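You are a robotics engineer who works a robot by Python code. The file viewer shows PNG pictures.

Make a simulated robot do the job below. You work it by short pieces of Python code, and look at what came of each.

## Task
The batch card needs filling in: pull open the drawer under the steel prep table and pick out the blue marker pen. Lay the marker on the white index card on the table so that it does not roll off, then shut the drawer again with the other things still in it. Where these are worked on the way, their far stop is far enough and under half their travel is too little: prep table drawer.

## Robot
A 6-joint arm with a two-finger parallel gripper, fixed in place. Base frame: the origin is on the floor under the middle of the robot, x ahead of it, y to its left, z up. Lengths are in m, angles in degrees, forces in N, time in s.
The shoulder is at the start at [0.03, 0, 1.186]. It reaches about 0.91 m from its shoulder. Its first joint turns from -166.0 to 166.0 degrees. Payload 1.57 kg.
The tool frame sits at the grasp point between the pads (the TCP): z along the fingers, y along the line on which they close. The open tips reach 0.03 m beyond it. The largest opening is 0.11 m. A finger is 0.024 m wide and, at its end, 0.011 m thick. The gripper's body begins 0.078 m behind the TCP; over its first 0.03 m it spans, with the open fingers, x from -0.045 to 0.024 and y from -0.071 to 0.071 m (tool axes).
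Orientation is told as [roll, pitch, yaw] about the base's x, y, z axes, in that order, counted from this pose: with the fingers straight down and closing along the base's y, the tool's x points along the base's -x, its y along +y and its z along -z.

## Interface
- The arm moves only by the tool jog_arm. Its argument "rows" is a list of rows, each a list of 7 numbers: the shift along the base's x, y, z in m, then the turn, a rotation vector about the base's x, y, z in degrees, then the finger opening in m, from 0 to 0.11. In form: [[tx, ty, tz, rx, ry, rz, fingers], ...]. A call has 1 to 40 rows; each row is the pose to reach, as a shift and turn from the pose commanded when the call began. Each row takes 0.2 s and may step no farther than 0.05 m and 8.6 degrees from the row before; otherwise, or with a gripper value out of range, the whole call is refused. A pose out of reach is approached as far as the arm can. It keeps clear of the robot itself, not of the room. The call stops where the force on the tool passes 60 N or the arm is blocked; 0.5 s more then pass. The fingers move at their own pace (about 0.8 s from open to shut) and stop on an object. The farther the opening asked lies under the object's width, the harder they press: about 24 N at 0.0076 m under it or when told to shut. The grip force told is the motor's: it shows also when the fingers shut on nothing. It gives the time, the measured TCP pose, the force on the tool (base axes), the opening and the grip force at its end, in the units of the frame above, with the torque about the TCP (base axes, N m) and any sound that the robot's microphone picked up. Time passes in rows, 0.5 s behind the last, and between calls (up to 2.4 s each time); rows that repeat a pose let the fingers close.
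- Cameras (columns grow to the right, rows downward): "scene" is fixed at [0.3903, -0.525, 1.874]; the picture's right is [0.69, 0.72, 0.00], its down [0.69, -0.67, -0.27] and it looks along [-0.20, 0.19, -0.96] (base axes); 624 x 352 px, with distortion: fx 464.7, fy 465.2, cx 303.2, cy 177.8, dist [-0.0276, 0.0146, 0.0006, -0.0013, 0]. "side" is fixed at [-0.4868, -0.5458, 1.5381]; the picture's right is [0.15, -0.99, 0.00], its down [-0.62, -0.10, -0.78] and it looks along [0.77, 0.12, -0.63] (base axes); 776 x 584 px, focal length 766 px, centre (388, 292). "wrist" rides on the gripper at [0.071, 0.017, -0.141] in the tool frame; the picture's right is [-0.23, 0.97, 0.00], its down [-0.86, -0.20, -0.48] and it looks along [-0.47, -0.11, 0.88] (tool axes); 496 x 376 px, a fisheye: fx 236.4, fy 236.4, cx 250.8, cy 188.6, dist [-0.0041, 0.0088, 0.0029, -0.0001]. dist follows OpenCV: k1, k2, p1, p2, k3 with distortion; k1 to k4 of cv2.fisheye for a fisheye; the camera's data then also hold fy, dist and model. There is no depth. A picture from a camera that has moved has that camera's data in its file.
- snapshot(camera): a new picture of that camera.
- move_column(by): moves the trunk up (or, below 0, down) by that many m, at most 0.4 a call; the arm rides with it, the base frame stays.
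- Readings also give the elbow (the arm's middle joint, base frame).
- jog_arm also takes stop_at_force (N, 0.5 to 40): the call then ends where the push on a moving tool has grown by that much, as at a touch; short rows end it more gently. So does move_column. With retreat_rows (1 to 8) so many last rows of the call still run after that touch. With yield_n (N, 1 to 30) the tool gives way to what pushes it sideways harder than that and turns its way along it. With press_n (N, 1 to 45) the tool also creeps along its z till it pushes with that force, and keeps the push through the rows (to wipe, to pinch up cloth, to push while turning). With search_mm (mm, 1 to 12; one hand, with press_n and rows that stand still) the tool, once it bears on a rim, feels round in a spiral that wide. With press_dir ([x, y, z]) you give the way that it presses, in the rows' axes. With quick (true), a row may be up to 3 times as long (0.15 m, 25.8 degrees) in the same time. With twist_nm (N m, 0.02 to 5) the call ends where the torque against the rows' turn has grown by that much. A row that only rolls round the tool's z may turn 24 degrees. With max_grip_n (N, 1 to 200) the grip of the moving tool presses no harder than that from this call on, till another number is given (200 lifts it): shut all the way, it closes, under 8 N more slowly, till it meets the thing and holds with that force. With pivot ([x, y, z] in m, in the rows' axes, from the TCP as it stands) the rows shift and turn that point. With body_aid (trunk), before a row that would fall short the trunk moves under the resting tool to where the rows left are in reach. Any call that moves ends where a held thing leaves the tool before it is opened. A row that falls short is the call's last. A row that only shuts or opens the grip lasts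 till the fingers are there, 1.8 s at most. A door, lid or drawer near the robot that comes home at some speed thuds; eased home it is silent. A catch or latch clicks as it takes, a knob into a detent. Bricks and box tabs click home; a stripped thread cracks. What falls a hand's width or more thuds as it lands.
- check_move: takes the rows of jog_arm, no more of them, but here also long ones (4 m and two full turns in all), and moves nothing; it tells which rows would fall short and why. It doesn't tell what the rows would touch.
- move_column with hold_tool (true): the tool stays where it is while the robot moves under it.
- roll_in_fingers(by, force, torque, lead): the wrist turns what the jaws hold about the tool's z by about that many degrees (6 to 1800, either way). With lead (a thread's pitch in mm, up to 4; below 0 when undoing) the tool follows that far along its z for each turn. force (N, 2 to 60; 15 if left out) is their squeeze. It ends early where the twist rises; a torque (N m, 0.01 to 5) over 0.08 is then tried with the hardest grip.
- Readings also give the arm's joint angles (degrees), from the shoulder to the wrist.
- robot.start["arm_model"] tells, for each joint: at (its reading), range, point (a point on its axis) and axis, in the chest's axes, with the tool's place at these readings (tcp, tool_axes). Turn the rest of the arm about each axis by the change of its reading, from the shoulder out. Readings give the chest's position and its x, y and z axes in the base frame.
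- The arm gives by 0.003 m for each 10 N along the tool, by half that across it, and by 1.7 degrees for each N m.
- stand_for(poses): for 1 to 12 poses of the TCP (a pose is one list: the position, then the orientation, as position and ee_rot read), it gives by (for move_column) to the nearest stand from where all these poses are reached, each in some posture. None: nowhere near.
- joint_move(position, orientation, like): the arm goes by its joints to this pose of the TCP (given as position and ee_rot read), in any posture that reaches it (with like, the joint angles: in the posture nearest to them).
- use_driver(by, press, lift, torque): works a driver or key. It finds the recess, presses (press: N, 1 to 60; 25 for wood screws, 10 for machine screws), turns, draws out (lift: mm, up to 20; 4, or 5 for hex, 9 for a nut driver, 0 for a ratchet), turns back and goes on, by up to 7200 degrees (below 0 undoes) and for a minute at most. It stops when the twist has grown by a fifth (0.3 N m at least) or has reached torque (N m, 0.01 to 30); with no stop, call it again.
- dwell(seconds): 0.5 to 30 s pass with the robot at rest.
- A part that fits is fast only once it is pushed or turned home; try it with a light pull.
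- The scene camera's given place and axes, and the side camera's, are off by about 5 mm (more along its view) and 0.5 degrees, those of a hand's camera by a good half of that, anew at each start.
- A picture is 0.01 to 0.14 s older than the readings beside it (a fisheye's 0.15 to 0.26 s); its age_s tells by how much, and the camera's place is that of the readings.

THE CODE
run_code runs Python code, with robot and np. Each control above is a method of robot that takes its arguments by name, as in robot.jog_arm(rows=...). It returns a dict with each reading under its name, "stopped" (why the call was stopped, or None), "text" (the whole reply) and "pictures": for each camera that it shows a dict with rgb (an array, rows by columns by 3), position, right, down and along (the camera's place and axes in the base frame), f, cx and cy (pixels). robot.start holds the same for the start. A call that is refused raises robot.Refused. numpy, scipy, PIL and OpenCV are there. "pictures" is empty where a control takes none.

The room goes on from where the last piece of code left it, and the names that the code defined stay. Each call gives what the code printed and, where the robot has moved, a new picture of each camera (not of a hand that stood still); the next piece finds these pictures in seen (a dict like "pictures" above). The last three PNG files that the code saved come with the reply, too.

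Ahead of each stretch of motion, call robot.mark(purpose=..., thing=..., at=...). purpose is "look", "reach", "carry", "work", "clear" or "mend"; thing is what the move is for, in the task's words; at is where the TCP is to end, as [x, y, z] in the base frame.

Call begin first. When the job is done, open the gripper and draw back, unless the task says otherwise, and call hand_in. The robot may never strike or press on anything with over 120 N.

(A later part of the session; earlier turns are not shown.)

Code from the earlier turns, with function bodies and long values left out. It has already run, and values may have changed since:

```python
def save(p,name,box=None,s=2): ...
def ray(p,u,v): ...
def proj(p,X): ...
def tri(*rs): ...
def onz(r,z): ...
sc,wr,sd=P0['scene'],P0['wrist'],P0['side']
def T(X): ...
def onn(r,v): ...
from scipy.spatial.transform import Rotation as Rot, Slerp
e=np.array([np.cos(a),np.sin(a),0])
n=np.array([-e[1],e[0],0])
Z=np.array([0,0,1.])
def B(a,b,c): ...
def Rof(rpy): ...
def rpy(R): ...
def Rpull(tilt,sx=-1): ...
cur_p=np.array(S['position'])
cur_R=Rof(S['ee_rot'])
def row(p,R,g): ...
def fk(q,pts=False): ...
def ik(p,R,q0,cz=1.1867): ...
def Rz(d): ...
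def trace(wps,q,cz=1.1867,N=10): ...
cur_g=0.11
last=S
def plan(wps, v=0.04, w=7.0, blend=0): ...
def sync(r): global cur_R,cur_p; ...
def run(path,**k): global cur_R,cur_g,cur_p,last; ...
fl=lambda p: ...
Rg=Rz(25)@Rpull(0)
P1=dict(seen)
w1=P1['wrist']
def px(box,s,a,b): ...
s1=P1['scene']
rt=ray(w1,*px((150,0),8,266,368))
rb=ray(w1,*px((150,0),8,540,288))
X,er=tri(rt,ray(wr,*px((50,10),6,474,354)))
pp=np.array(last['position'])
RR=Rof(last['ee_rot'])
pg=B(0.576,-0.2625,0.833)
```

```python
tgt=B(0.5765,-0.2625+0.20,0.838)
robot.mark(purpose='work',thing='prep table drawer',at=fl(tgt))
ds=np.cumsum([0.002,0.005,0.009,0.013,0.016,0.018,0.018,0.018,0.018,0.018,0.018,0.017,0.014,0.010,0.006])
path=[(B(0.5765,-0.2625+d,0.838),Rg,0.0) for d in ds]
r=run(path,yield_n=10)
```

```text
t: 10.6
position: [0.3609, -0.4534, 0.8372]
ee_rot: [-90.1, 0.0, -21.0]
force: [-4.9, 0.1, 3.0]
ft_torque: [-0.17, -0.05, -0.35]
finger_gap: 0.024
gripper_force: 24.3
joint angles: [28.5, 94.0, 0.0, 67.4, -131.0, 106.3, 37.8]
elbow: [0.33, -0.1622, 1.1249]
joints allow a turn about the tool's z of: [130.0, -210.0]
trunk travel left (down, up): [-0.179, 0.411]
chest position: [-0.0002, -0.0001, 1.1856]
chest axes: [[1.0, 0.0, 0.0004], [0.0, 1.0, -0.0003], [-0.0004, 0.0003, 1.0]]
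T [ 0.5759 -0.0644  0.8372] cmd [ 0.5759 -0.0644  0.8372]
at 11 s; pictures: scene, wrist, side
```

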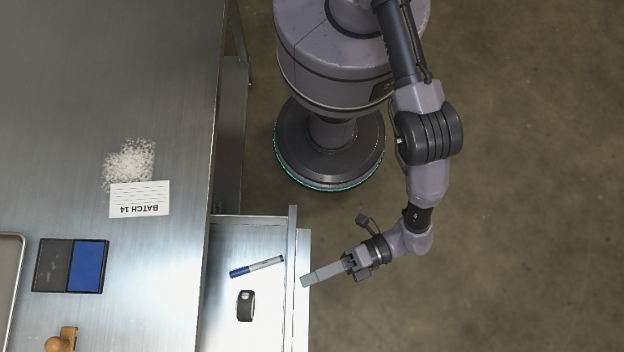

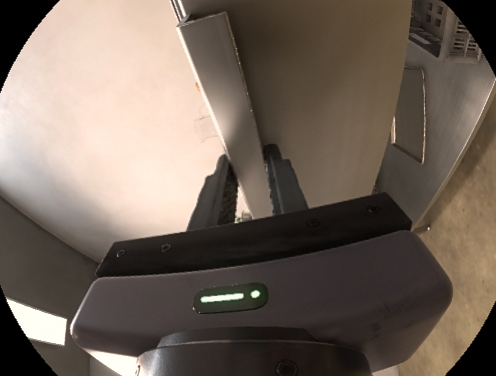

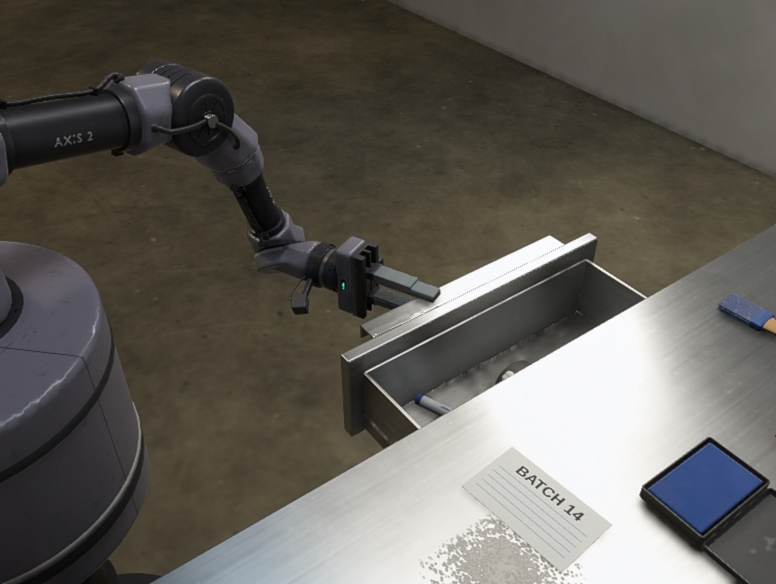

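```python
P2=dict(seen)
tgt=B(0.5755,0.10,0.8372)
robot.mark(purpose='work',thing='prep table drawer',at=fl(tgt))
path=[(cur_p+(tgt-cur_p)*s,cur_R,0.0) for s in np.linspace(0,1,34)[1:]]
r=run(path,stop_at_force=9)
```

```text
t: 17.6
position: [0.4768, -0.3378, 0.8382]
ee_rot: [-90.2, 0.1, -20.7]
force: [-6.2, 0.8, 4.1]
ft_torque: [-0.25, 0.19, -0.44]
finger_gap: 0.024
gripper_force: 24.0
joint angles: [11.7, 104.1, 0.0, 38.7, -122.4, 117.6, 13.5]
elbow: [0.3481, -0.0646, 1.066]
joints allow a turn about the tool's z of: [150.0, -180.0]
trunk travel left (down, up): [-0.179, 0.411]
chest position: [-0.0004, -0.0002, 1.1857]
chest axes: [[1.0, 0.0, 0.0006], [0.0, 1.0, -0.0002], [-0.0006, 0.0002, 1.0]]
T [0.5758 0.0993 0.8382] cmd [0.5755 0.1    0.8372]
at 18 s; pictures: scene, wrist, side
```

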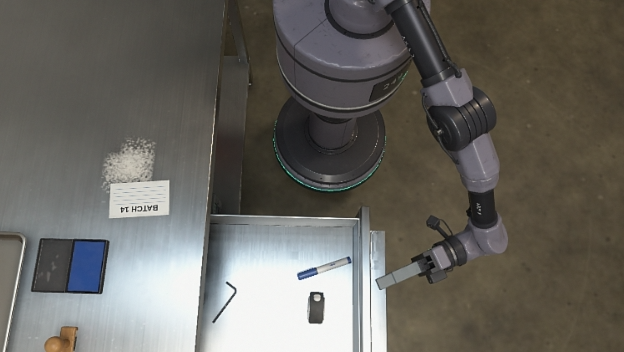

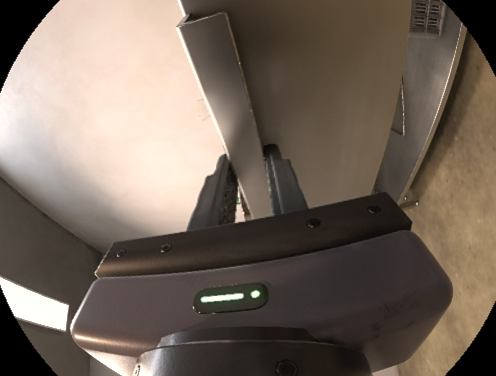

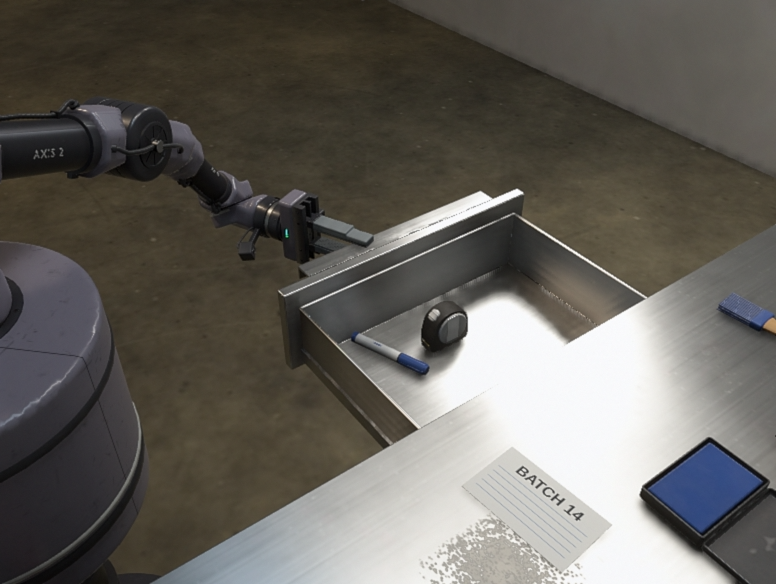

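```python
P3=dict(seen);s3,d3=P3['scene'],P3['side']
save(s3,'a.png',(270,200,400,340),7);save(d3,'b.png',(270,180,660,460),3.5)
print(robot.check_move(rows=[row(B(0.5755,nn,0.8378),cur_R,0.0) for nn in(0.11,0.12,0.13,0.15,0.19)])['text'])
for cz in (1.1867,1.10,1.05):
    print(cz,trace([(cur_p,cur_R)]+[(B(0.5755,nn,0.8378),cur_R) for nn in(0.12,0.15,0.19)],last['joint angles'],cz,N=3))
```

```text
would fall short: row 4, 5 (row 4: joint 2 at its end (1 is at the shoulder); short by 0.011 m and 0.0 degrees; the last pose is in reach with the trunk moved by -0.1 m; with body_aid the robot looks for a place from which the rows are in reach)
1.1867 [(array([  10.,  108.,    0.,   29., -123.,  121.,    6.]), np.float64(0.0)), (array([   7.,  115.,    0.,   13., -125.,  124.,   -5.]), np.float64(0.0065)), (array([   4.,  114.,    0.,   13., -124.,  125.,   -6.]), np.float64(0.0236))]
1.1 [(array([  10.,   88.,    0.,   57., -121.,  119.,   15.]), np.float64(0.0)), (array([   7.,   91.,    0.,   49., -122.,  122.,    8.]), np.float64(0.0)), (array([   4.,   98.,    0.,   32., -125.,  129.,   -5.]), np.float64(0.0))]
1.05 [(array([  10.,   80.,    0.,   65., -121.,  119.,   15.]), np.float64(0.0)), (array([   7.,   82.,    0.,   58., -122.,  122.,    9.]), np.float64(0.0)), (array([   4.,   87.,    0.,   46., -124.,  128.,   -1.]), np.float64(0.0))]
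at 18 s; pictures: scene, wrist, side, a.png, b.png
```

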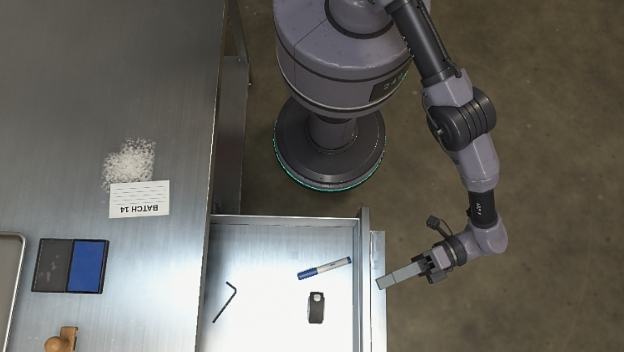

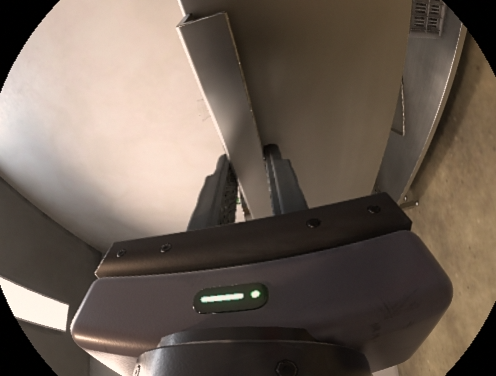

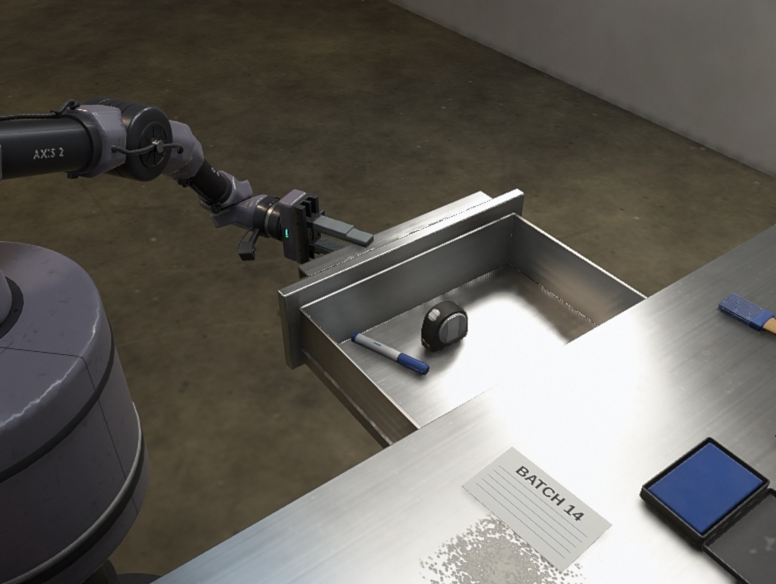

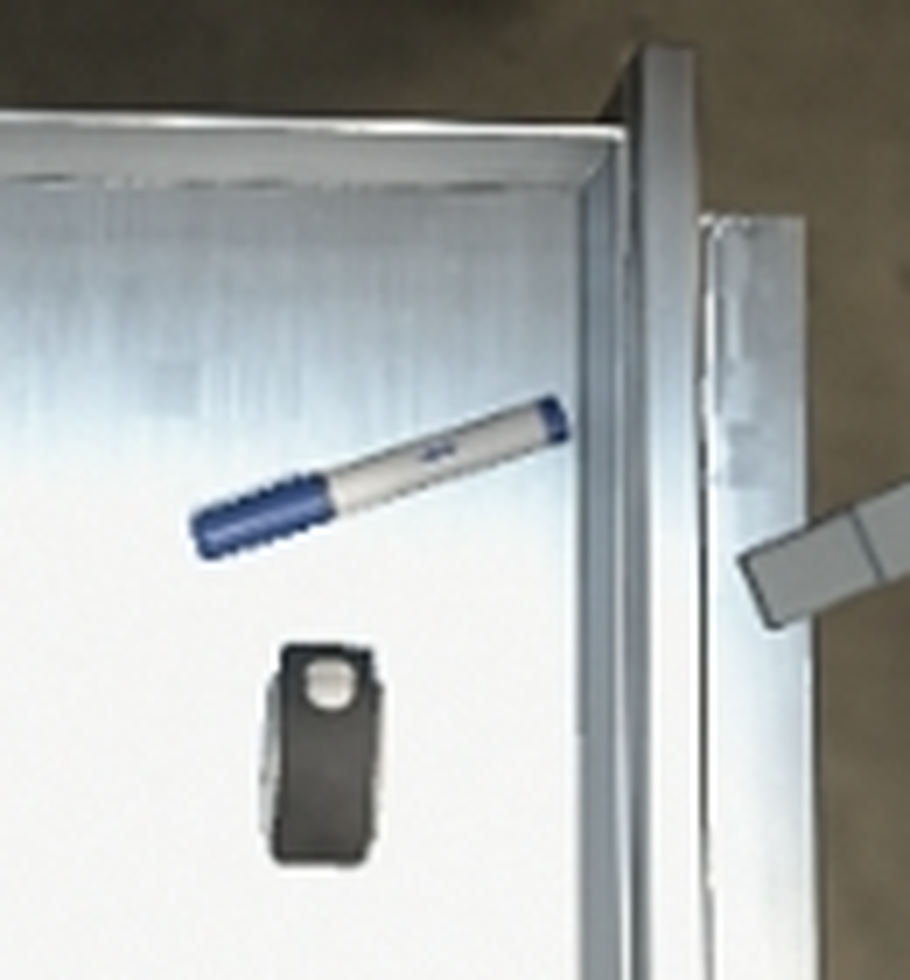

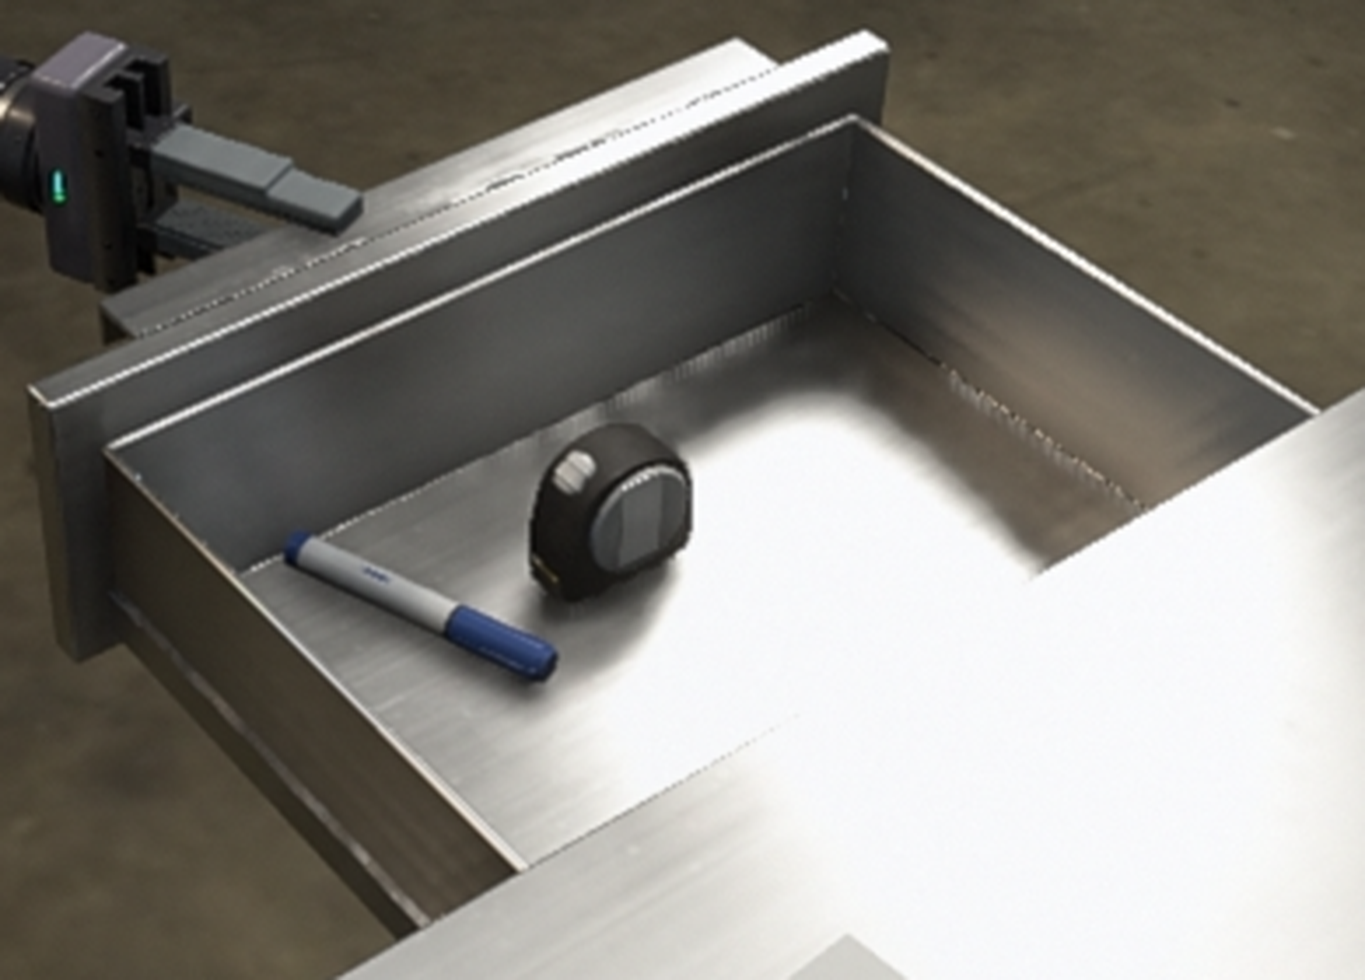

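```python
tgt=B(0.5755,0.19,0.8378)
robot.mark(purpose='work',thing='prep table drawer',at=fl(B(0.5755,0.14,0.8378)))
path=[(cur_p+(tgt-cur_p)*s,cur_R,0.0) for s in np.linspace(0,1,20)[1:]]
r=run(path,stop_at_force=7,body_aid='trunk')
```

```text
t: 20.7
position: [0.5049, -0.3093, 0.8376]
ee_rot: [-90.2, 0.2, -20.4]
force: [1.2, -0.6, -2.6]
ft_torque: [-0.28, -0.05, -0.1]
finger_gap: 0.024
gripper_force: 24.3
joint angles: [8.3, 115.7, 0.0, 12.3, -125.7, 123.8, -4.6]
elbow: [0.3186, -0.0385, 1.0051]
out of reach, approached as far as the arm can: row 10 (row 10: joint 2 at its end (1 is at the shoulder); short by 0.005 m and 0.0 degrees)
joints allow a turn about the tool's z of: [180.0, -170.0]
moved under the tool (ahead, left, up): [0.0, 0.0, -0.001]
trunk travel left (down, up): [-0.179, 0.411]
chest position: [0.0003, -0.0006, 1.1849]
chest axes: [[1.0, 0.0, -0.0003], [0.0, 1.0, 0.0002], [0.0003, -0.0002, 1.0]]
stopped in row 11: the force on the tool changed by as much as was asked; the commanded pose now lies on the row's line, as far along as the tool got
T [0.5755 0.1393 0.8376] cmd [0.5755 0.1393 0.8376]
at 21 s; pictures: scene, wrist, side
```

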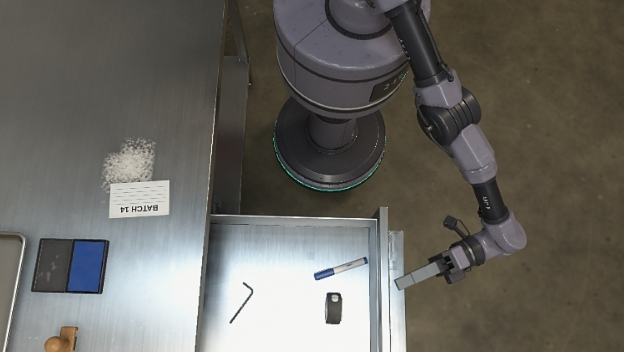

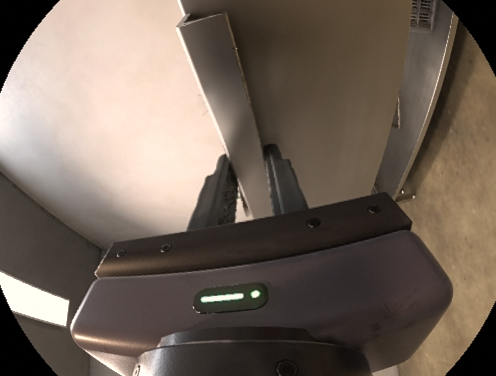

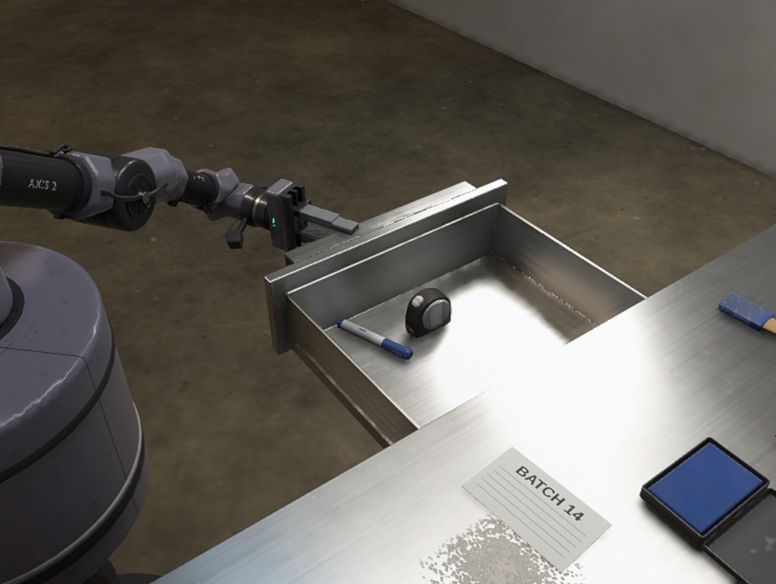

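```python
P4=dict(seen);s4,d4=P4['scene'],P4['side'];r4=last
save(s4,'a.png',(300,235,430,335),9);save(d4,'b.png',(290,195,470,375),6)
```

```text
at 21 s; pictures: a.png, b.png
```

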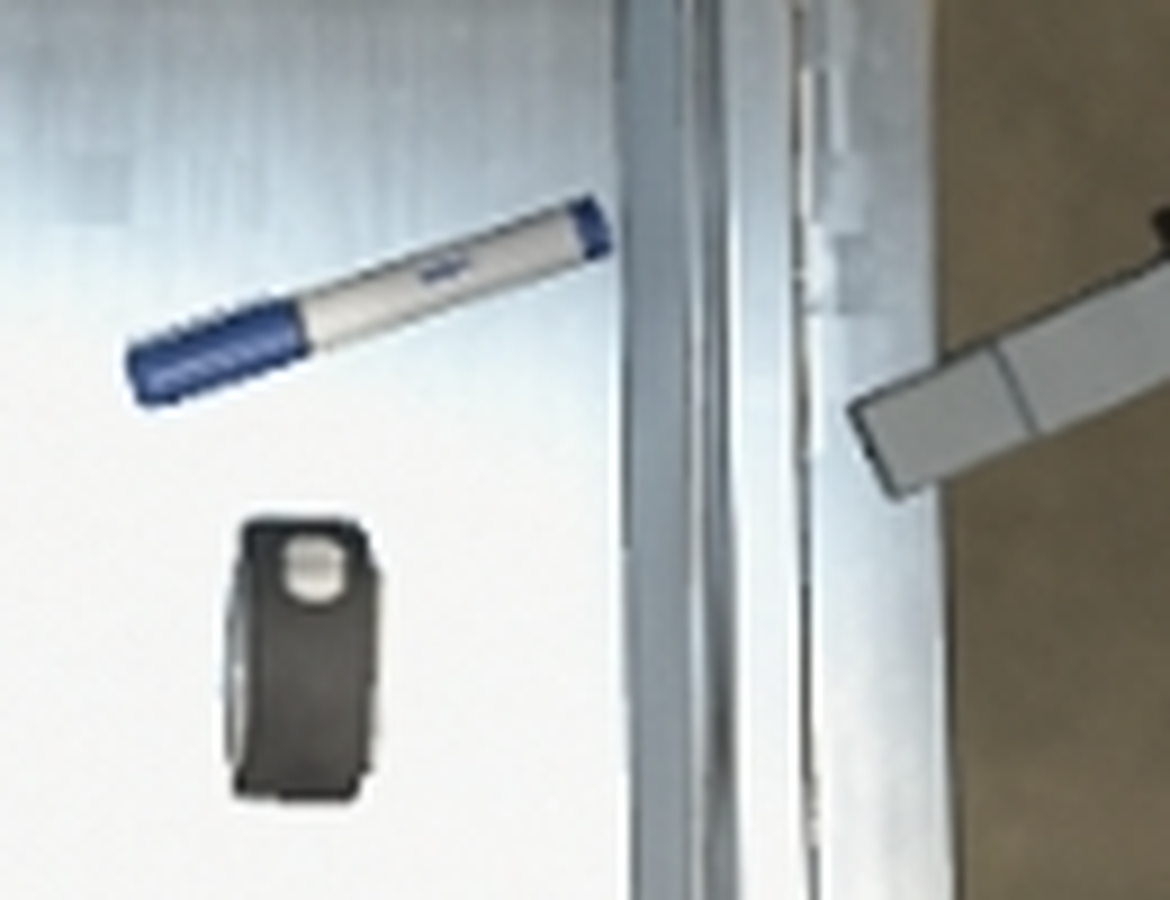

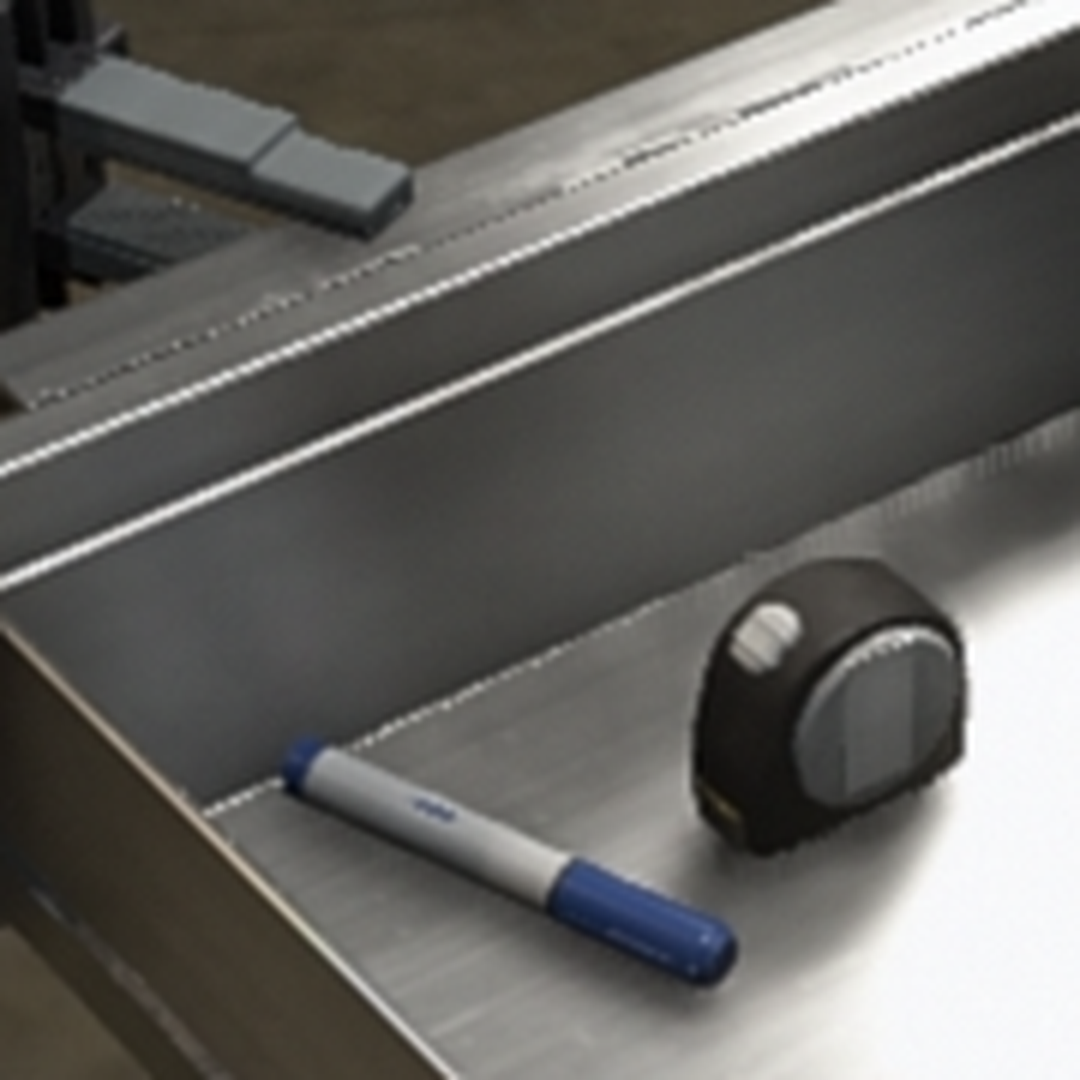

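```python
A_=lambda a,b:px((300,235),9,a,b); B_=lambda a,b:px((290,195),6,a,b)
pp=np.array(r4['position']);RR=Rof(r4['ee_rot'])
ds_=[];dd_=[]
for sx,qa,qb in((1,(853,406),(368,214)),(-1,(897,495),(412,174))):
    Xf=pp+RR@np.array([0.012*sx,-0.012-0.011,0.03]);X,er=tri(ray(s4,*A_(*qa)),ray(d4,*B_(*qb)));print(T(Xf),T(X),er)
    ds_.append(proj(s4,Xf)-A_(*qa));dd_.append(proj(d4,Xf)-B_(*qb))
print(ds_,dd_);os_=np.mean(ds_,0);od_=np.mean(dd_,0)
def t2(qa,qb,s=s4,d=d4):
    X,er=tri(ray(s,*(np.array(qa)+os_)),ray(d,*(np.array(qb)+od_)));return T(X),er
for nm,qa,qb in [('tail',(604,223),(293,760)),('joint',(303,327),(570,888)),('cap',(132,383),(722,960)),('button',(315,570),(766,636))]:
    print(nm,t2(A_(*qa),B_(*qb)))
for a,b in [((168.5,214.5),(512,447)),((109,218),(611,525)),((110,184),(561,572)),((169,180),(462,487))]: print('card',t2(a,b))
print('box corner',t2((377,219),(288,293)),'front corner',t2((380,207),(271,281)),t2((387.5,207),(265,275)))
for q_ in [(243,518),(365,518),(622,230)]: print(T(onz(ray(s4,*(A_(*q_)+os_)),0.735)))
```

```text
[0.5772 0.1072 0.8607] [0.5801 0.1018 0.8608] [0.0035, 0.0035]
[0.599  0.1172 0.8607] [0.6006 0.1118 0.8598] [0.0034, 0.0034]
[array([ 3.4638, -2.6286]), array([ 3.5783, -1.9883])] [array([-1.2374, -0.5197]), array([-0.6374, -1.2893])]
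tail (array([0.5216, 0.0668, 0.7301]), [0.0002, 0.0002])
joint (array([ 0.5519, -0.0156,  0.7289]), [0.0014, 0.0014])
cap (array([ 0.5674, -0.0612,  0.7296]), [0.0009, 0.0009])
button (array([ 0.6162, -0.0153,  0.782 ]), [0.0003, 0.0003])
card (array([ 0.4563, -0.3792,  0.9024]), [0.0019, 0.0019])
card (array([ 0.4668, -0.5054,  0.9033]), [0.0019, 0.0019])
card (array([ 0.392 , -0.5126,  0.904 ]), [0.0016, 0.0016])
card (array([ 0.3804, -0.3864,  0.9016]), [0.0026, 0.0026])
box corner (array([0.4408, 0.0779, 0.8202]), [0.0027, 0.0027]) front corner (array([0.4184, 0.081 , 0.851 ]), [0.0015, 0.0015]) (array([0.4181, 0.0979, 0.8516]), [0.0014, 0.0014])
[ 0.6016 -0.0308  0.735 ]
[0.601  0.0016 0.735 ]
[0.5237 0.0711 0.735 ]
at 21 s; pictures: none, as the robot has not moved
```

```python
def Rdown(yaw,sg):
    x=Rz(yaw)@(sg*n);z=-Z;return np.c_[x,np.cross(z,x),z]
def grid(x,y,z): return np.array(np.meshgrid(np.linspace(*x,4),np.linspace(*y,5),np.linspace(*z,6))).reshape(3,-1).T
def hand(g):
    return np.r_[grid((-.012,.012),(g/2,g/2+.014),(-.078,.03)),grid((-.012,.012),(-g/2-.014,-g/2),(-.078,.03)),grid((-.045,.024),(-.071,.071),(-.13,-.078)),grid((.05,.092),(0,.036),(-.17,-.125))]
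def clear(path,boxes):
    o=[]
    for p,R,g in path:
        X=(p+hand(g)@R.T)@np.c_[e,n,Z]
        o.append(round(float(min(np.linalg.norm(np.maximum(0,np.maximum(np.array(a)-X,X-np.array(b))),axis=1).min() for a,b in boxes)),3))
    return o
BX=[((.418,.074,.70),(.89,.10,.852)),((.47,.1,.825),(.845,.13,.85)),((.438,-.3,.70),(.444,.08,.825)),((.6,-.035,.72),(.68,.008,.795)),((-.3,-1,.85),(1.5,-.298,.903))]
mk=np.array([0.5445,0.003])
for sg in (1,-1):
    Rm=Rdown(19.7,sg);sl=Slerp([0,1],Rot.from_matrix([cur_R,Rm]))
    g0=cur_g;cur_g=0.044
    path=plan([(B(0.535,0.183,0.841),cur_R,0.044),(B(0.525,0.17,0.935),sl(0.35).as_matrix(),0.044),(B(*mk,0.93),sl(0.92).as_matrix(),0.042),(B(*mk,0.83),Rm,0.042)],blend=0.8)
    cur_g=g0
    print(sg,len(path),clear(path,BX),robot.check_move(rows=[row(*x) for x in path])['text'])
    q=last['joint angles']
    for i,x in enumerate(path):
        q,er=ik(x[0],x[1],q)
        if i%2==0 or i==len(path)-1: print(q.round(0),round(er,4),T(x[0]))
    print(trace([(B(*mk,0.83),Rm),(B(*mk,0.752),Rm),(B(*mk,0.98),Rm),(B(0.424,-0.446,0.935),Rm),(B(0.57,0.17,0.86),Rdown(0,sg)),(B(0.57,-0.26,0.86),Rdown(0,sg))],q))
```

```text
1 23 [0.009, 0.008, 0.019, 0.021, 0.021, 0.024, 0.029, 0.038, 0.044, 0.041, 0.037, 0.036, 0.036, 0.035, 0.036, 0.037, 0.042, 0.05, 0.058, 0.053, 0.047, 0.026, 0.019] every row is in reach
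[   7.  118.    0.    9. -127.  126.   -8.] 0.0 [0.5668 0.1487 0.8383]
[   3.  118.    0.    5. -128.  134.  -14.] 0.0034 [0.5357 0.1804 0.8483]
[   4.  114.    0.    2. -124.  140.  -14.] 0.0096 [0.5312 0.178  0.8769]
[   6.  108.    0.    2. -119.  146.  -13.] 0.0183 [0.5281 0.174  0.9062]
[   9.  102.    0.    2. -114.  149.  -11.] 0.0286 [0.5258 0.1665 0.9319]
[  15.   99.    0.    2. -103.  146.   -3.] 0.0425 [0.5288 0.1374 0.934 ]
[ 21.  97.   0.   2. -91. 142.   5.] 0.0575 [0.5325 0.1054 0.9331]
[ 27.  95.   0.   2. -79. 137.  12.] 0.0722 [0.5363 0.0734 0.9321]
[ 35.  93.   0.   2. -67. 132.  17.] 0.0855 [0.54   0.0414 0.9311]
[ 42.  92.   0.   2. -54. 127.  21.] 0.0964 [0.5436 0.0105 0.9276]
[ 46.  97.   0.   2. -41. 115.  30.] 0.0993 [0.5445 0.003  0.8684]
[ 47. 101.   0.   2. -35. 108.  34.] 0.0977 [0.5445 0.003  0.83  ]
[(array([ 47., 108.,   0.,   2., -29.,  95.,  40.]), np.float64(0.0964)), (array([ 47.,  86.,   0.,   2., -48., 132.,  20.]), np.float64(0.1072)), (array([ 94.,  90.,   0.,   2., -37., 113., -16.]), np.float64(0.1173)), (array([ 30.,  97.,   0.,   2., -35., 108.,  71.]), np.float64(0.1231)), (array([ 72.,  97.,   0.,   2., -32., 103.,  31.]), np.float64(0.0822))]
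-1 22 [0.009, 0.008, 0.019, 0.019, 0.018, 0.019, 0.026, 0.038, 0.043, 0.038, 0.036, 0.036, 0.034, 0.035, 0.038, 0.047, 0.06, 0.067, 0.057, 0.049, 0.026, 0.019] every row is in reach
[   7.  118.    0.    9. -127.  126.   -8.] 0.0 [0.5667 0.1488 0.8383]
[   2.  118.    0.    6. -127.  131.  -15.] 0.014 [0.5355 0.1805 0.8488]
[   2.  116.    0.    2. -120.  125.  -24.] 0.0615 [0.5309 0.1777 0.8793]
[   3.  110.    0.    2. -111.  120.  -34.] 0.1057 [0.5276 0.1734 0.9104]
[   6.  104.    0.    2. -100.  116.  -47.] 0.1423 [0.5261 0.162  0.9338]
[ 12. 100.   0.   2. -86. 110. -62.] 0.1703 [0.5298 0.1289 0.9338]
[ 21.  95.   0.   2. -70. 107. -83.] 0.1829 [0.5338 0.095  0.9328]
[  31.   92.    0.    2.  -55.  108. -107.] 0.1765 [0.5377 0.0611 0.9317]
[  40.   91.    0.    2.  -46.  113. -130.] 0.1535 [0.5417 0.0271 0.9307]
[  46.   93.    0.    2.  -41.  116. -145.] 0.1241 [0.5444 0.0034 0.9066]
[  47.  100.    0.    2.  -36.  109. -146.] 0.1027 [0.5445 0.003  0.8429]
[  47.  101.    0.    2.  -35.  108. -146.] 0.0977 [0.5445 0.003  0.83  ]
[(array([  47.,  108.,    0.,    2.,  -29.,   95., -140.]), np.float64(0.0964)), (array([  47.,   86.,    0.,    2.,  -48.,  132., -160.]), np.float64(0.1072)), (array([  93.,   62.,    0.,   61.,  -20.,   65., -172.]), np.float64(0.1178)), (array([ 30.,  64.,   0.,  73., -13.,  51., -88.]), np.float64(0.0)), (array([  72.,   72.,    0.,   53.,  -17.,   64., -134.]), np.float64(0.0))]
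at 21 s; pictures: scene, wrist, side
```

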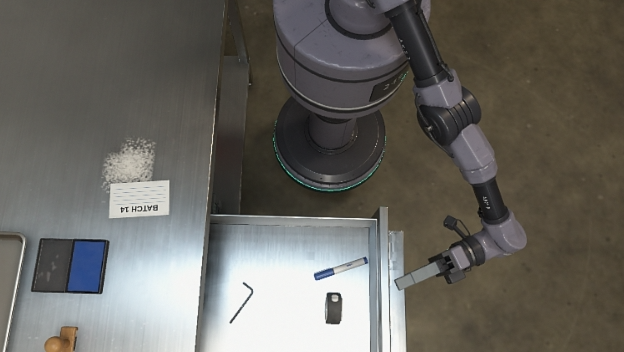

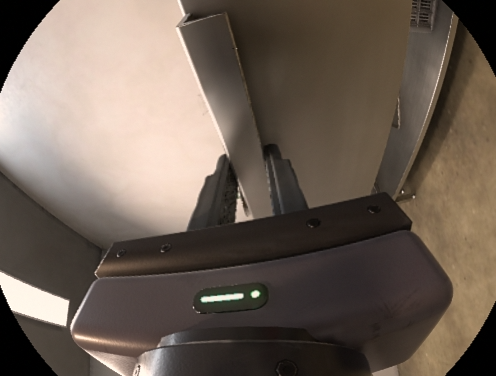

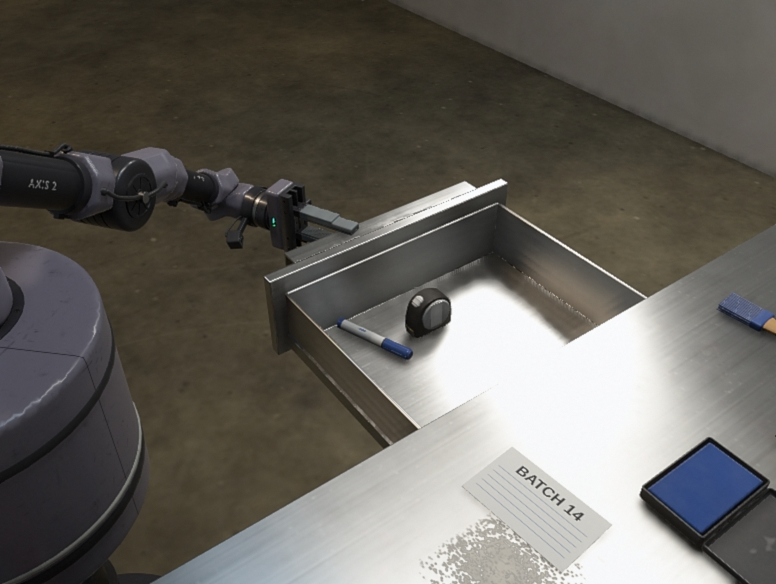

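```python
_ik=ik
def ik(p,R,q0,cz=1.1867):
    q0=np.array(q0,float);q0[3]=max(q0[3],30);return _ik(p,R,q0,cz)
PATH={}
for sg in (1,-1):
    Rm=Rdown(19.7,sg);sl=Slerp([0,1],Rot.from_matrix([cur_R,Rm]))
    g0=cur_g;cur_g=0.044
    path=plan([(B(0.515,0.18,0.841),cur_R,0.044),(B(0.505,0.165,0.935),sl(0.35).as_matrix(),0.044),(B(*mk,0.93),sl(0.92).as_matrix(),0.042),(B(*mk,0.82),Rm,0.042)],blend=0.8)
    cur_g=g0;PATH[sg]=path
    print(sg,len(path),clear(path,BX),robot.check_move(rows=[row(*x) for x in path])['text'])
    q=last['joint angles']
    for i,x in enumerate(path):
        q,er=ik(x[0],x[1],q)
        if i%2==0 or i==len(path)-1: print(q.round(0),round(er,4),T(x[0]))
    for o in trace([(B(*mk,0.83),Rm),(B(*mk,0.752),Rm),(B(*mk,0.98),Rm),(B(0.424,-0.446,0.935),Rm),(B(0.57,0.17,0.86),Rdown(0,sg)),(B(0.57,-0.26,0.86),Rdown(0,sg))],q):print('   ',o)
    print(clear([(B(*mk,0.752),Rm,0.04)],BX))
```

```text
1 23 [0.009, 0.007, 0.014, 0.017, 0.017, 0.019, 0.024, 0.033, 0.041, 0.04, 0.036, 0.036, 0.035, 0.035, 0.036, 0.037, 0.043, 0.052, 0.059, 0.051, 0.039, 0.02, 0.019] every row is in reach
[   7.  111.    0.   23. -124.  124.    1.] 0.0 [0.5646 0.1467 0.8382]
[   2.  103.    0.   40. -119.  126.   10.] 0.0 [0.5193 0.1761 0.8453]
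[   3.   93.    0.   47. -107.  123.   20.] 0.0 [0.5115 0.1748 0.8735]
[  5.  84.   0.  54. -96. 118.  29.] 0.0 [0.5083 0.17   0.9037]
[  8.  75.   0.  60. -84. 111.  38.] 0.0 [0.5061 0.1627 0.9311]
[ 13.  68.   0.  66. -73. 100.  48.] 0.0 [0.5125 0.1342 0.9341]
[ 20.  63.   0.  72. -62.  88.  56.] 0.0 [0.5203 0.1023 0.9331]
[ 27.  58.   0.  78. -52.  76.  61.] 0.0 [0.5281 0.0704 0.9321]
[ 35.  54.   0.  82. -40.  65.  62.] 0.0 [0.5359 0.0384 0.9311]
[ 43.  52.   0.  85. -26.  55.  60.] 0.0 [0.5432 0.0084 0.9254]
[ 46.  58.   0.  85. -16.  43.  60.] 0.0 [0.5445 0.003  0.8595]
[ 47.  63.   0.  84. -10.  38.  59.] 0.0 [0.5445 0.003  0.82  ]
    (array([47., 73.,  0., 78., -9., 34., 60.]), np.float64(0.0))
    (array([ 47.,  44.,   0.,  88., -15.,  56.,  53.]), np.float64(0.0))
    (array([ 94.,  64.,   0.,  56., -19.,  71.,   2.]), np.float64(0.0))
    (array([ 30.,  64.,   0.,  73., -13.,  51.,  92.]), np.float64(0.0))
    (array([ 72.,  72.,   0.,  54., -17.,  64.,  46.]), np.float64(0.0))
[0.019]
-1 22 [0.009, 0.007, 0.014, 0.016, 0.014, 0.014, 0.022, 0.035, 0.041, 0.037, 0.036, 0.035, 0.034, 0.035, 0.039, 0.049, 0.063, 0.067, 0.055, 0.04, 0.02, 0.019] every row is in reach
[   7.  111.    0.   23. -124.  124.    1.] 0.0 [0.5644 0.1467 0.8382]
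[   2.  101.    0.   43. -118.  124.   12.] 0.0 [0.519  0.1762 0.8457]
[   1.   83.    0.   73. -108.  104.   26.] 0.0 [0.5113 0.1744 0.8758]
[   2.   69.    0.   91. -104.   87.   30.] 0.0 [0.5079 0.1693 0.9079]
[   5.   57.    0.  104. -103.   71.   29.] 0.0 [0.5068 0.1585 0.9334]
[  13.   49.    0.  112. -104.   54.   26.] 0.0 [0.5145 0.1259 0.9338]
[  22.   44.    0.  115. -101.   37.   16.] 0.0 [0.5228 0.092  0.9327]
[ 32.  42.   0. 112. -77.  22. -18.] 0.0 [0.5311 0.058  0.9317]
[ 41.  43.   0. 104. -28.  25. -82.] 0.0 [0.5393 0.0241 0.9307]
[  46.   50.    0.   94.  -14.   35. -112.] 0.0 [0.5445 0.0031 0.8998]
[  47.   61.    0.   86.  -10.   37. -120.] 0.0 [0.5445 0.003  0.8333]
[  47.   63.    0.   84.  -10.   38. -121.] 0.0 [0.5445 0.003  0.82  ]
    (array([  47.,   73.,    0.,   78.,   -9.,   34., -120.]), np.float64(0.0))
    (array([  47.,   44.,    0.,   88.,  -15.,   56., -127.]), np.float64(0.0))
    (array([  93.,   62.,    0.,   61.,  -20.,   65., -172.]), np.float64(0.0185))
    (array([ 30.,  64.,   0.,  73., -13.,  51., -88.]), np.float64(0.0))
    (array([  72.,   72.,    0.,   53.,  -17.,   64., -134.]), np.float64(0.0))
[0.005]
at 21 s; pictures: scene, wrist, side
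```

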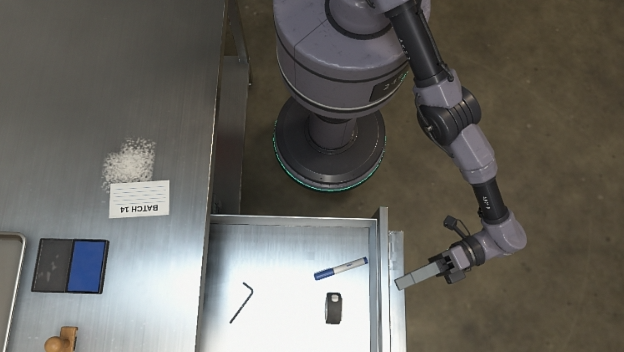

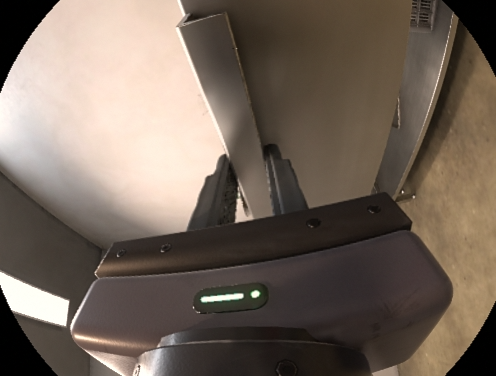

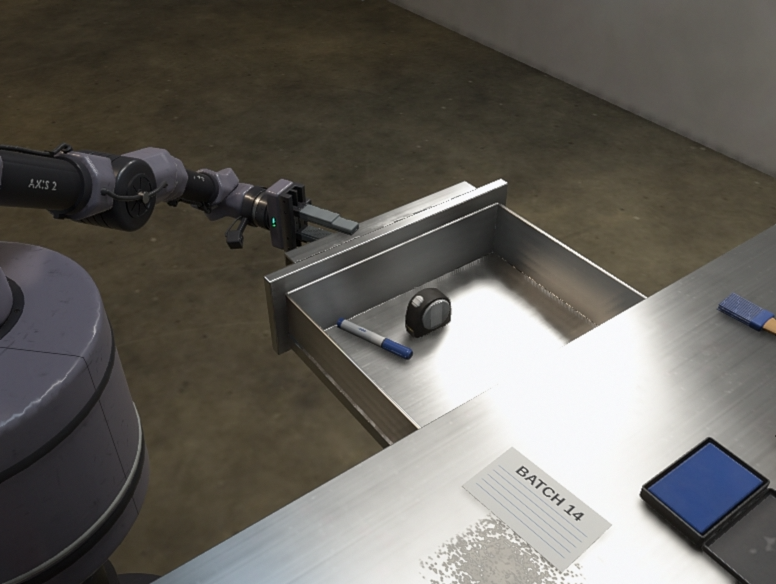

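```python
Rm=Rdown(19.7,1)
robot.mark(purpose='clear',thing='prep table drawer',at=fl(cur_p))
r=run([(cur_p,cur_R,0.044)])
if r['finger_gap']>0.038:
    robot.mark(purpose='reach',thing='blue marker pen',at=fl(PATH[1][-1][0]))
    r=run([(p,R,0.044) for p,R,g in PATH[1]])
```

```text
t: 21.5
position: [0.5047, -0.3093, 0.8378]
ee_rot: [-90.2, 0.1, -20.4]
force: [-0.3, -0.6, -0.3]
mean force: [0.91, -0.11, -1.17]
ft_torque: [0.01, 0.03, 0.01]
finger_gap: 0.044
gripper_force: 0.0
joint angles: [8.3, 115.7, 0.0, 12.3, -125.7, 123.8, -4.5]
elbow: [0.3186, -0.0385, 1.0051]
joints allow a turn about the tool's z of: [180.0, -170.0]
trunk travel left (down, up): [-0.179, 0.411]
chest position: [-0.0, -0.0004, 1.1849]
chest axes: [[1.0, 0.0, 0.0], [0.0, 1.0, 0.0], [0.0, 0.0, 1.0]]
T [0.5753 0.1392 0.8378] cmd [0.5755 0.1393 0.8376]
t: 26.5
position: [0.3857, -0.385, 0.8232]
ee_rot: [0.1, 0.2, -115.4]
force: [-0.7, 0.0, 0.1]
ft_torque: [-0.02, -0.02, 0.0]
finger_gap: 0.044
gripper_force: 0.0
joint angles: [47.3, 62.6, 0.0, 84.4, -9.5, 38.3, 58.0]
elbow: [0.2488, -0.2358, 1.3105]
joints allow a turn about the tool's z of: [110.0, -230.0]
trunk travel left (down, up): [-0.179, 0.411]
chest position: [-0.0, -0.0003, 1.1851]
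chest axes: [[1.0, 0.0, 0.0], [0.0, 1.0, -0.0001], [0.0, 0.0001, 1.0]]
T [0.545  0.0014 0.8232] cmd [0.5445 0.003  0.82  ]
at 27 s; pictures: scene, wrist, side
```

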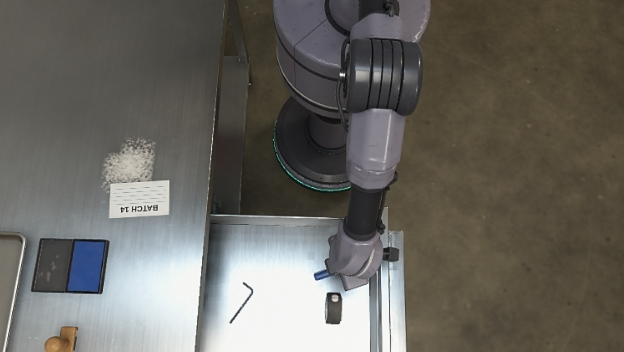

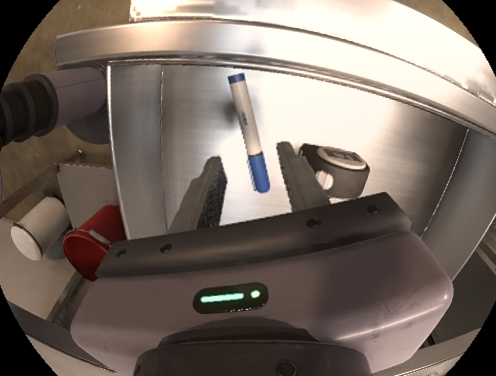

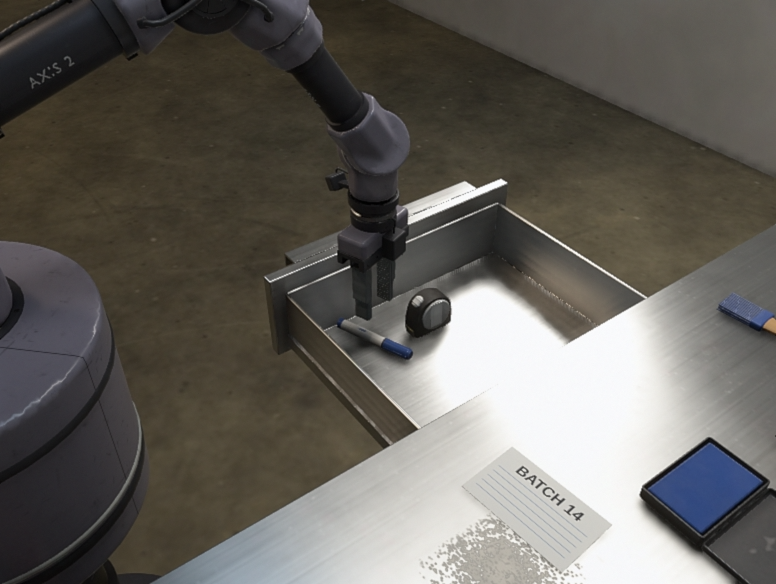

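```python
rs=robot.snapshot(camera='wrist');print(rs['text']);w5=rs['pictures']['wrist']
save(w5,'a.png',(190,55,330,205),7)
print(T(w5['position']))
for X in [(0.5216,0.0668,0.7295),(0.5519,-0.0156,0.7295),(0.5674,-0.0612,0.7295)]: print((proj(w5,B(*X))-[190,55]+.5)*7)
for sy in(-1,1): print('tip',(proj(w5,cur_p+Rm@np.array([0.012,sy*0.022,0.03]))-[190,55]+.5)*7)
```

```text
taken
[0.5373 0.0729 0.9623]
[308.3628 150.337 ]
[457.1194 726.481 ]
[517.0138 996.9927]
tip [203.3358 704.6666]
tip [592.2012 618.4954]
at 27 s; pictures: a.png
```

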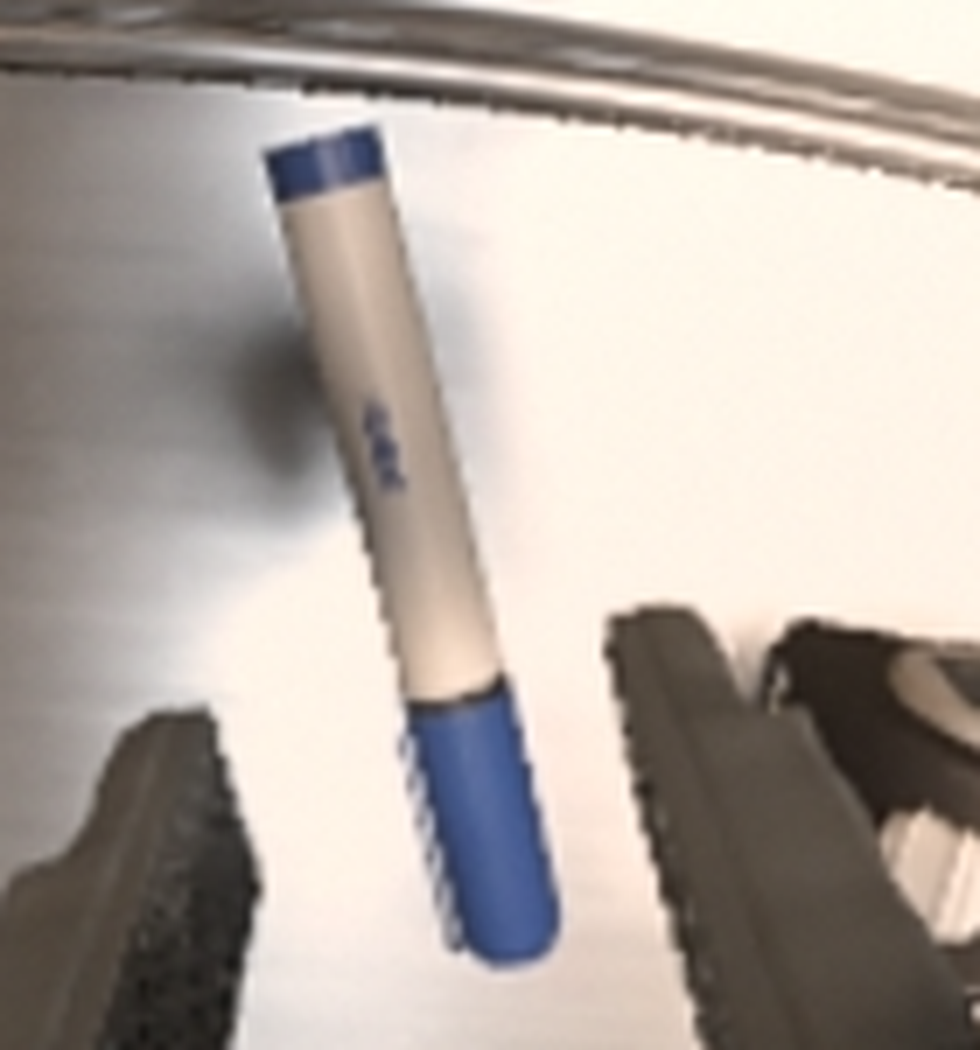

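```python
W_=lambda a,b:px((190,55),7,a-8,b)
for nm,qa,qb,qw in [('tail',(604,223),(293,760),(322,140)),('joint',(303,327),(570,888),(458,682)),('cap',(132,383),(722,960),(512,950))]:
    X,er=tri(ray(s4,*(A_(*qa)+os_)),ray(d4,*(B_(*qb)+od_)),ray(w5,*W_(*qw)));print(nm,T(X),er,T(onz(ray(w5,*W_(*qw)),0.729)))
a_=onz(ray(w5,*W_(333,420)),.729);b_=onz(ray(w5,*W_(440,395)),.729);print('dia',np.linalg.norm(a_-b_))
```

```text
tail [0.5219 0.0676 0.7292] [0.0008, 0.0003, 0.0007] [0.5223 0.0682 0.729 ]
joint [ 0.5519 -0.013   0.7251] [0.0019, 0.0032, 0.003] [ 0.5501 -0.0089  0.729 ]
cap [ 0.5671 -0.0586  0.7248] [0.002, 0.0034, 0.0036] [ 0.5642 -0.0531  0.729 ]
dia 0.015518610442377708
at 27 s; pictures: none, as the robot has not moved
```

```python
pk=B(0.5443,0.0045,0.751)
robot.mark(purpose='reach',thing='blue marker pen',at=fl(pk))
r=run(plan([(pk,Rm,0.034)],v=0.008),stop_at_force=4)
if not r['stopped']:
    r=run([(cur_p,Rm,0.0)],max_grip_n=15)
```

```text
t: 29.8
position: [0.388, -0.3819, 0.7522]
ee_rot: [-0.1, 0.3, -115.6]
force: [0.3, -0.4, -0.1]
ft_torque: [-0.01, 0.0, -0.01]
finger_gap: 0.0349
gripper_force: 0.1
joint angles: [47.0, 72.4, 0.0, 78.4, -8.4, 34.0, 59.7]
elbow: [0.2565, -0.2479, 1.254]
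joints allow a turn about the tool's z of: [110.0, -230.0]
trunk travel left (down, up): [-0.179, 0.411]
chest position: [0.0001, -0.0004, 1.1851]
chest axes: [[1.0, 0.0, -0.0001], [0.0, 1.0, 0.0], [0.0001, 0.0, 1.0]]
T [0.5444 0.0053 0.7522] cmd [0.5443 0.0045 0.751 ]
t: 30.9
position: [0.388, -0.3819, 0.7522]
ee_rot: [-0.1, 0.3, -115.6]
force: [0.0, -0.4, -0.8]
mean force: [0.02, 0.11, -0.3]
ft_torque: [-0.01, 0.03, 0.0]
finger_gap: 0.016
gripper_force: 13.3
joint angles: [47.0, 72.4, 0.0, 78.4, -8.4, 34.0, 59.7]
elbow: [0.2565, -0.2479, 1.254]
joints allow a turn about the tool's z of: [110.0, -230.0]
trunk travel left (down, up): [-0.179, 0.411]
chest position: [-0.0, -0.0004, 1.1851]
chest axes: [[1.0, 0.0, 0.0], [0.0, 1.0, 0.0], [0.0, 0.0, 1.0]]
T [0.5444 0.0053 0.7522] cmd [0.5443 0.0045 0.751 ]
at 31 s; pictures: scene, wrist, side
```

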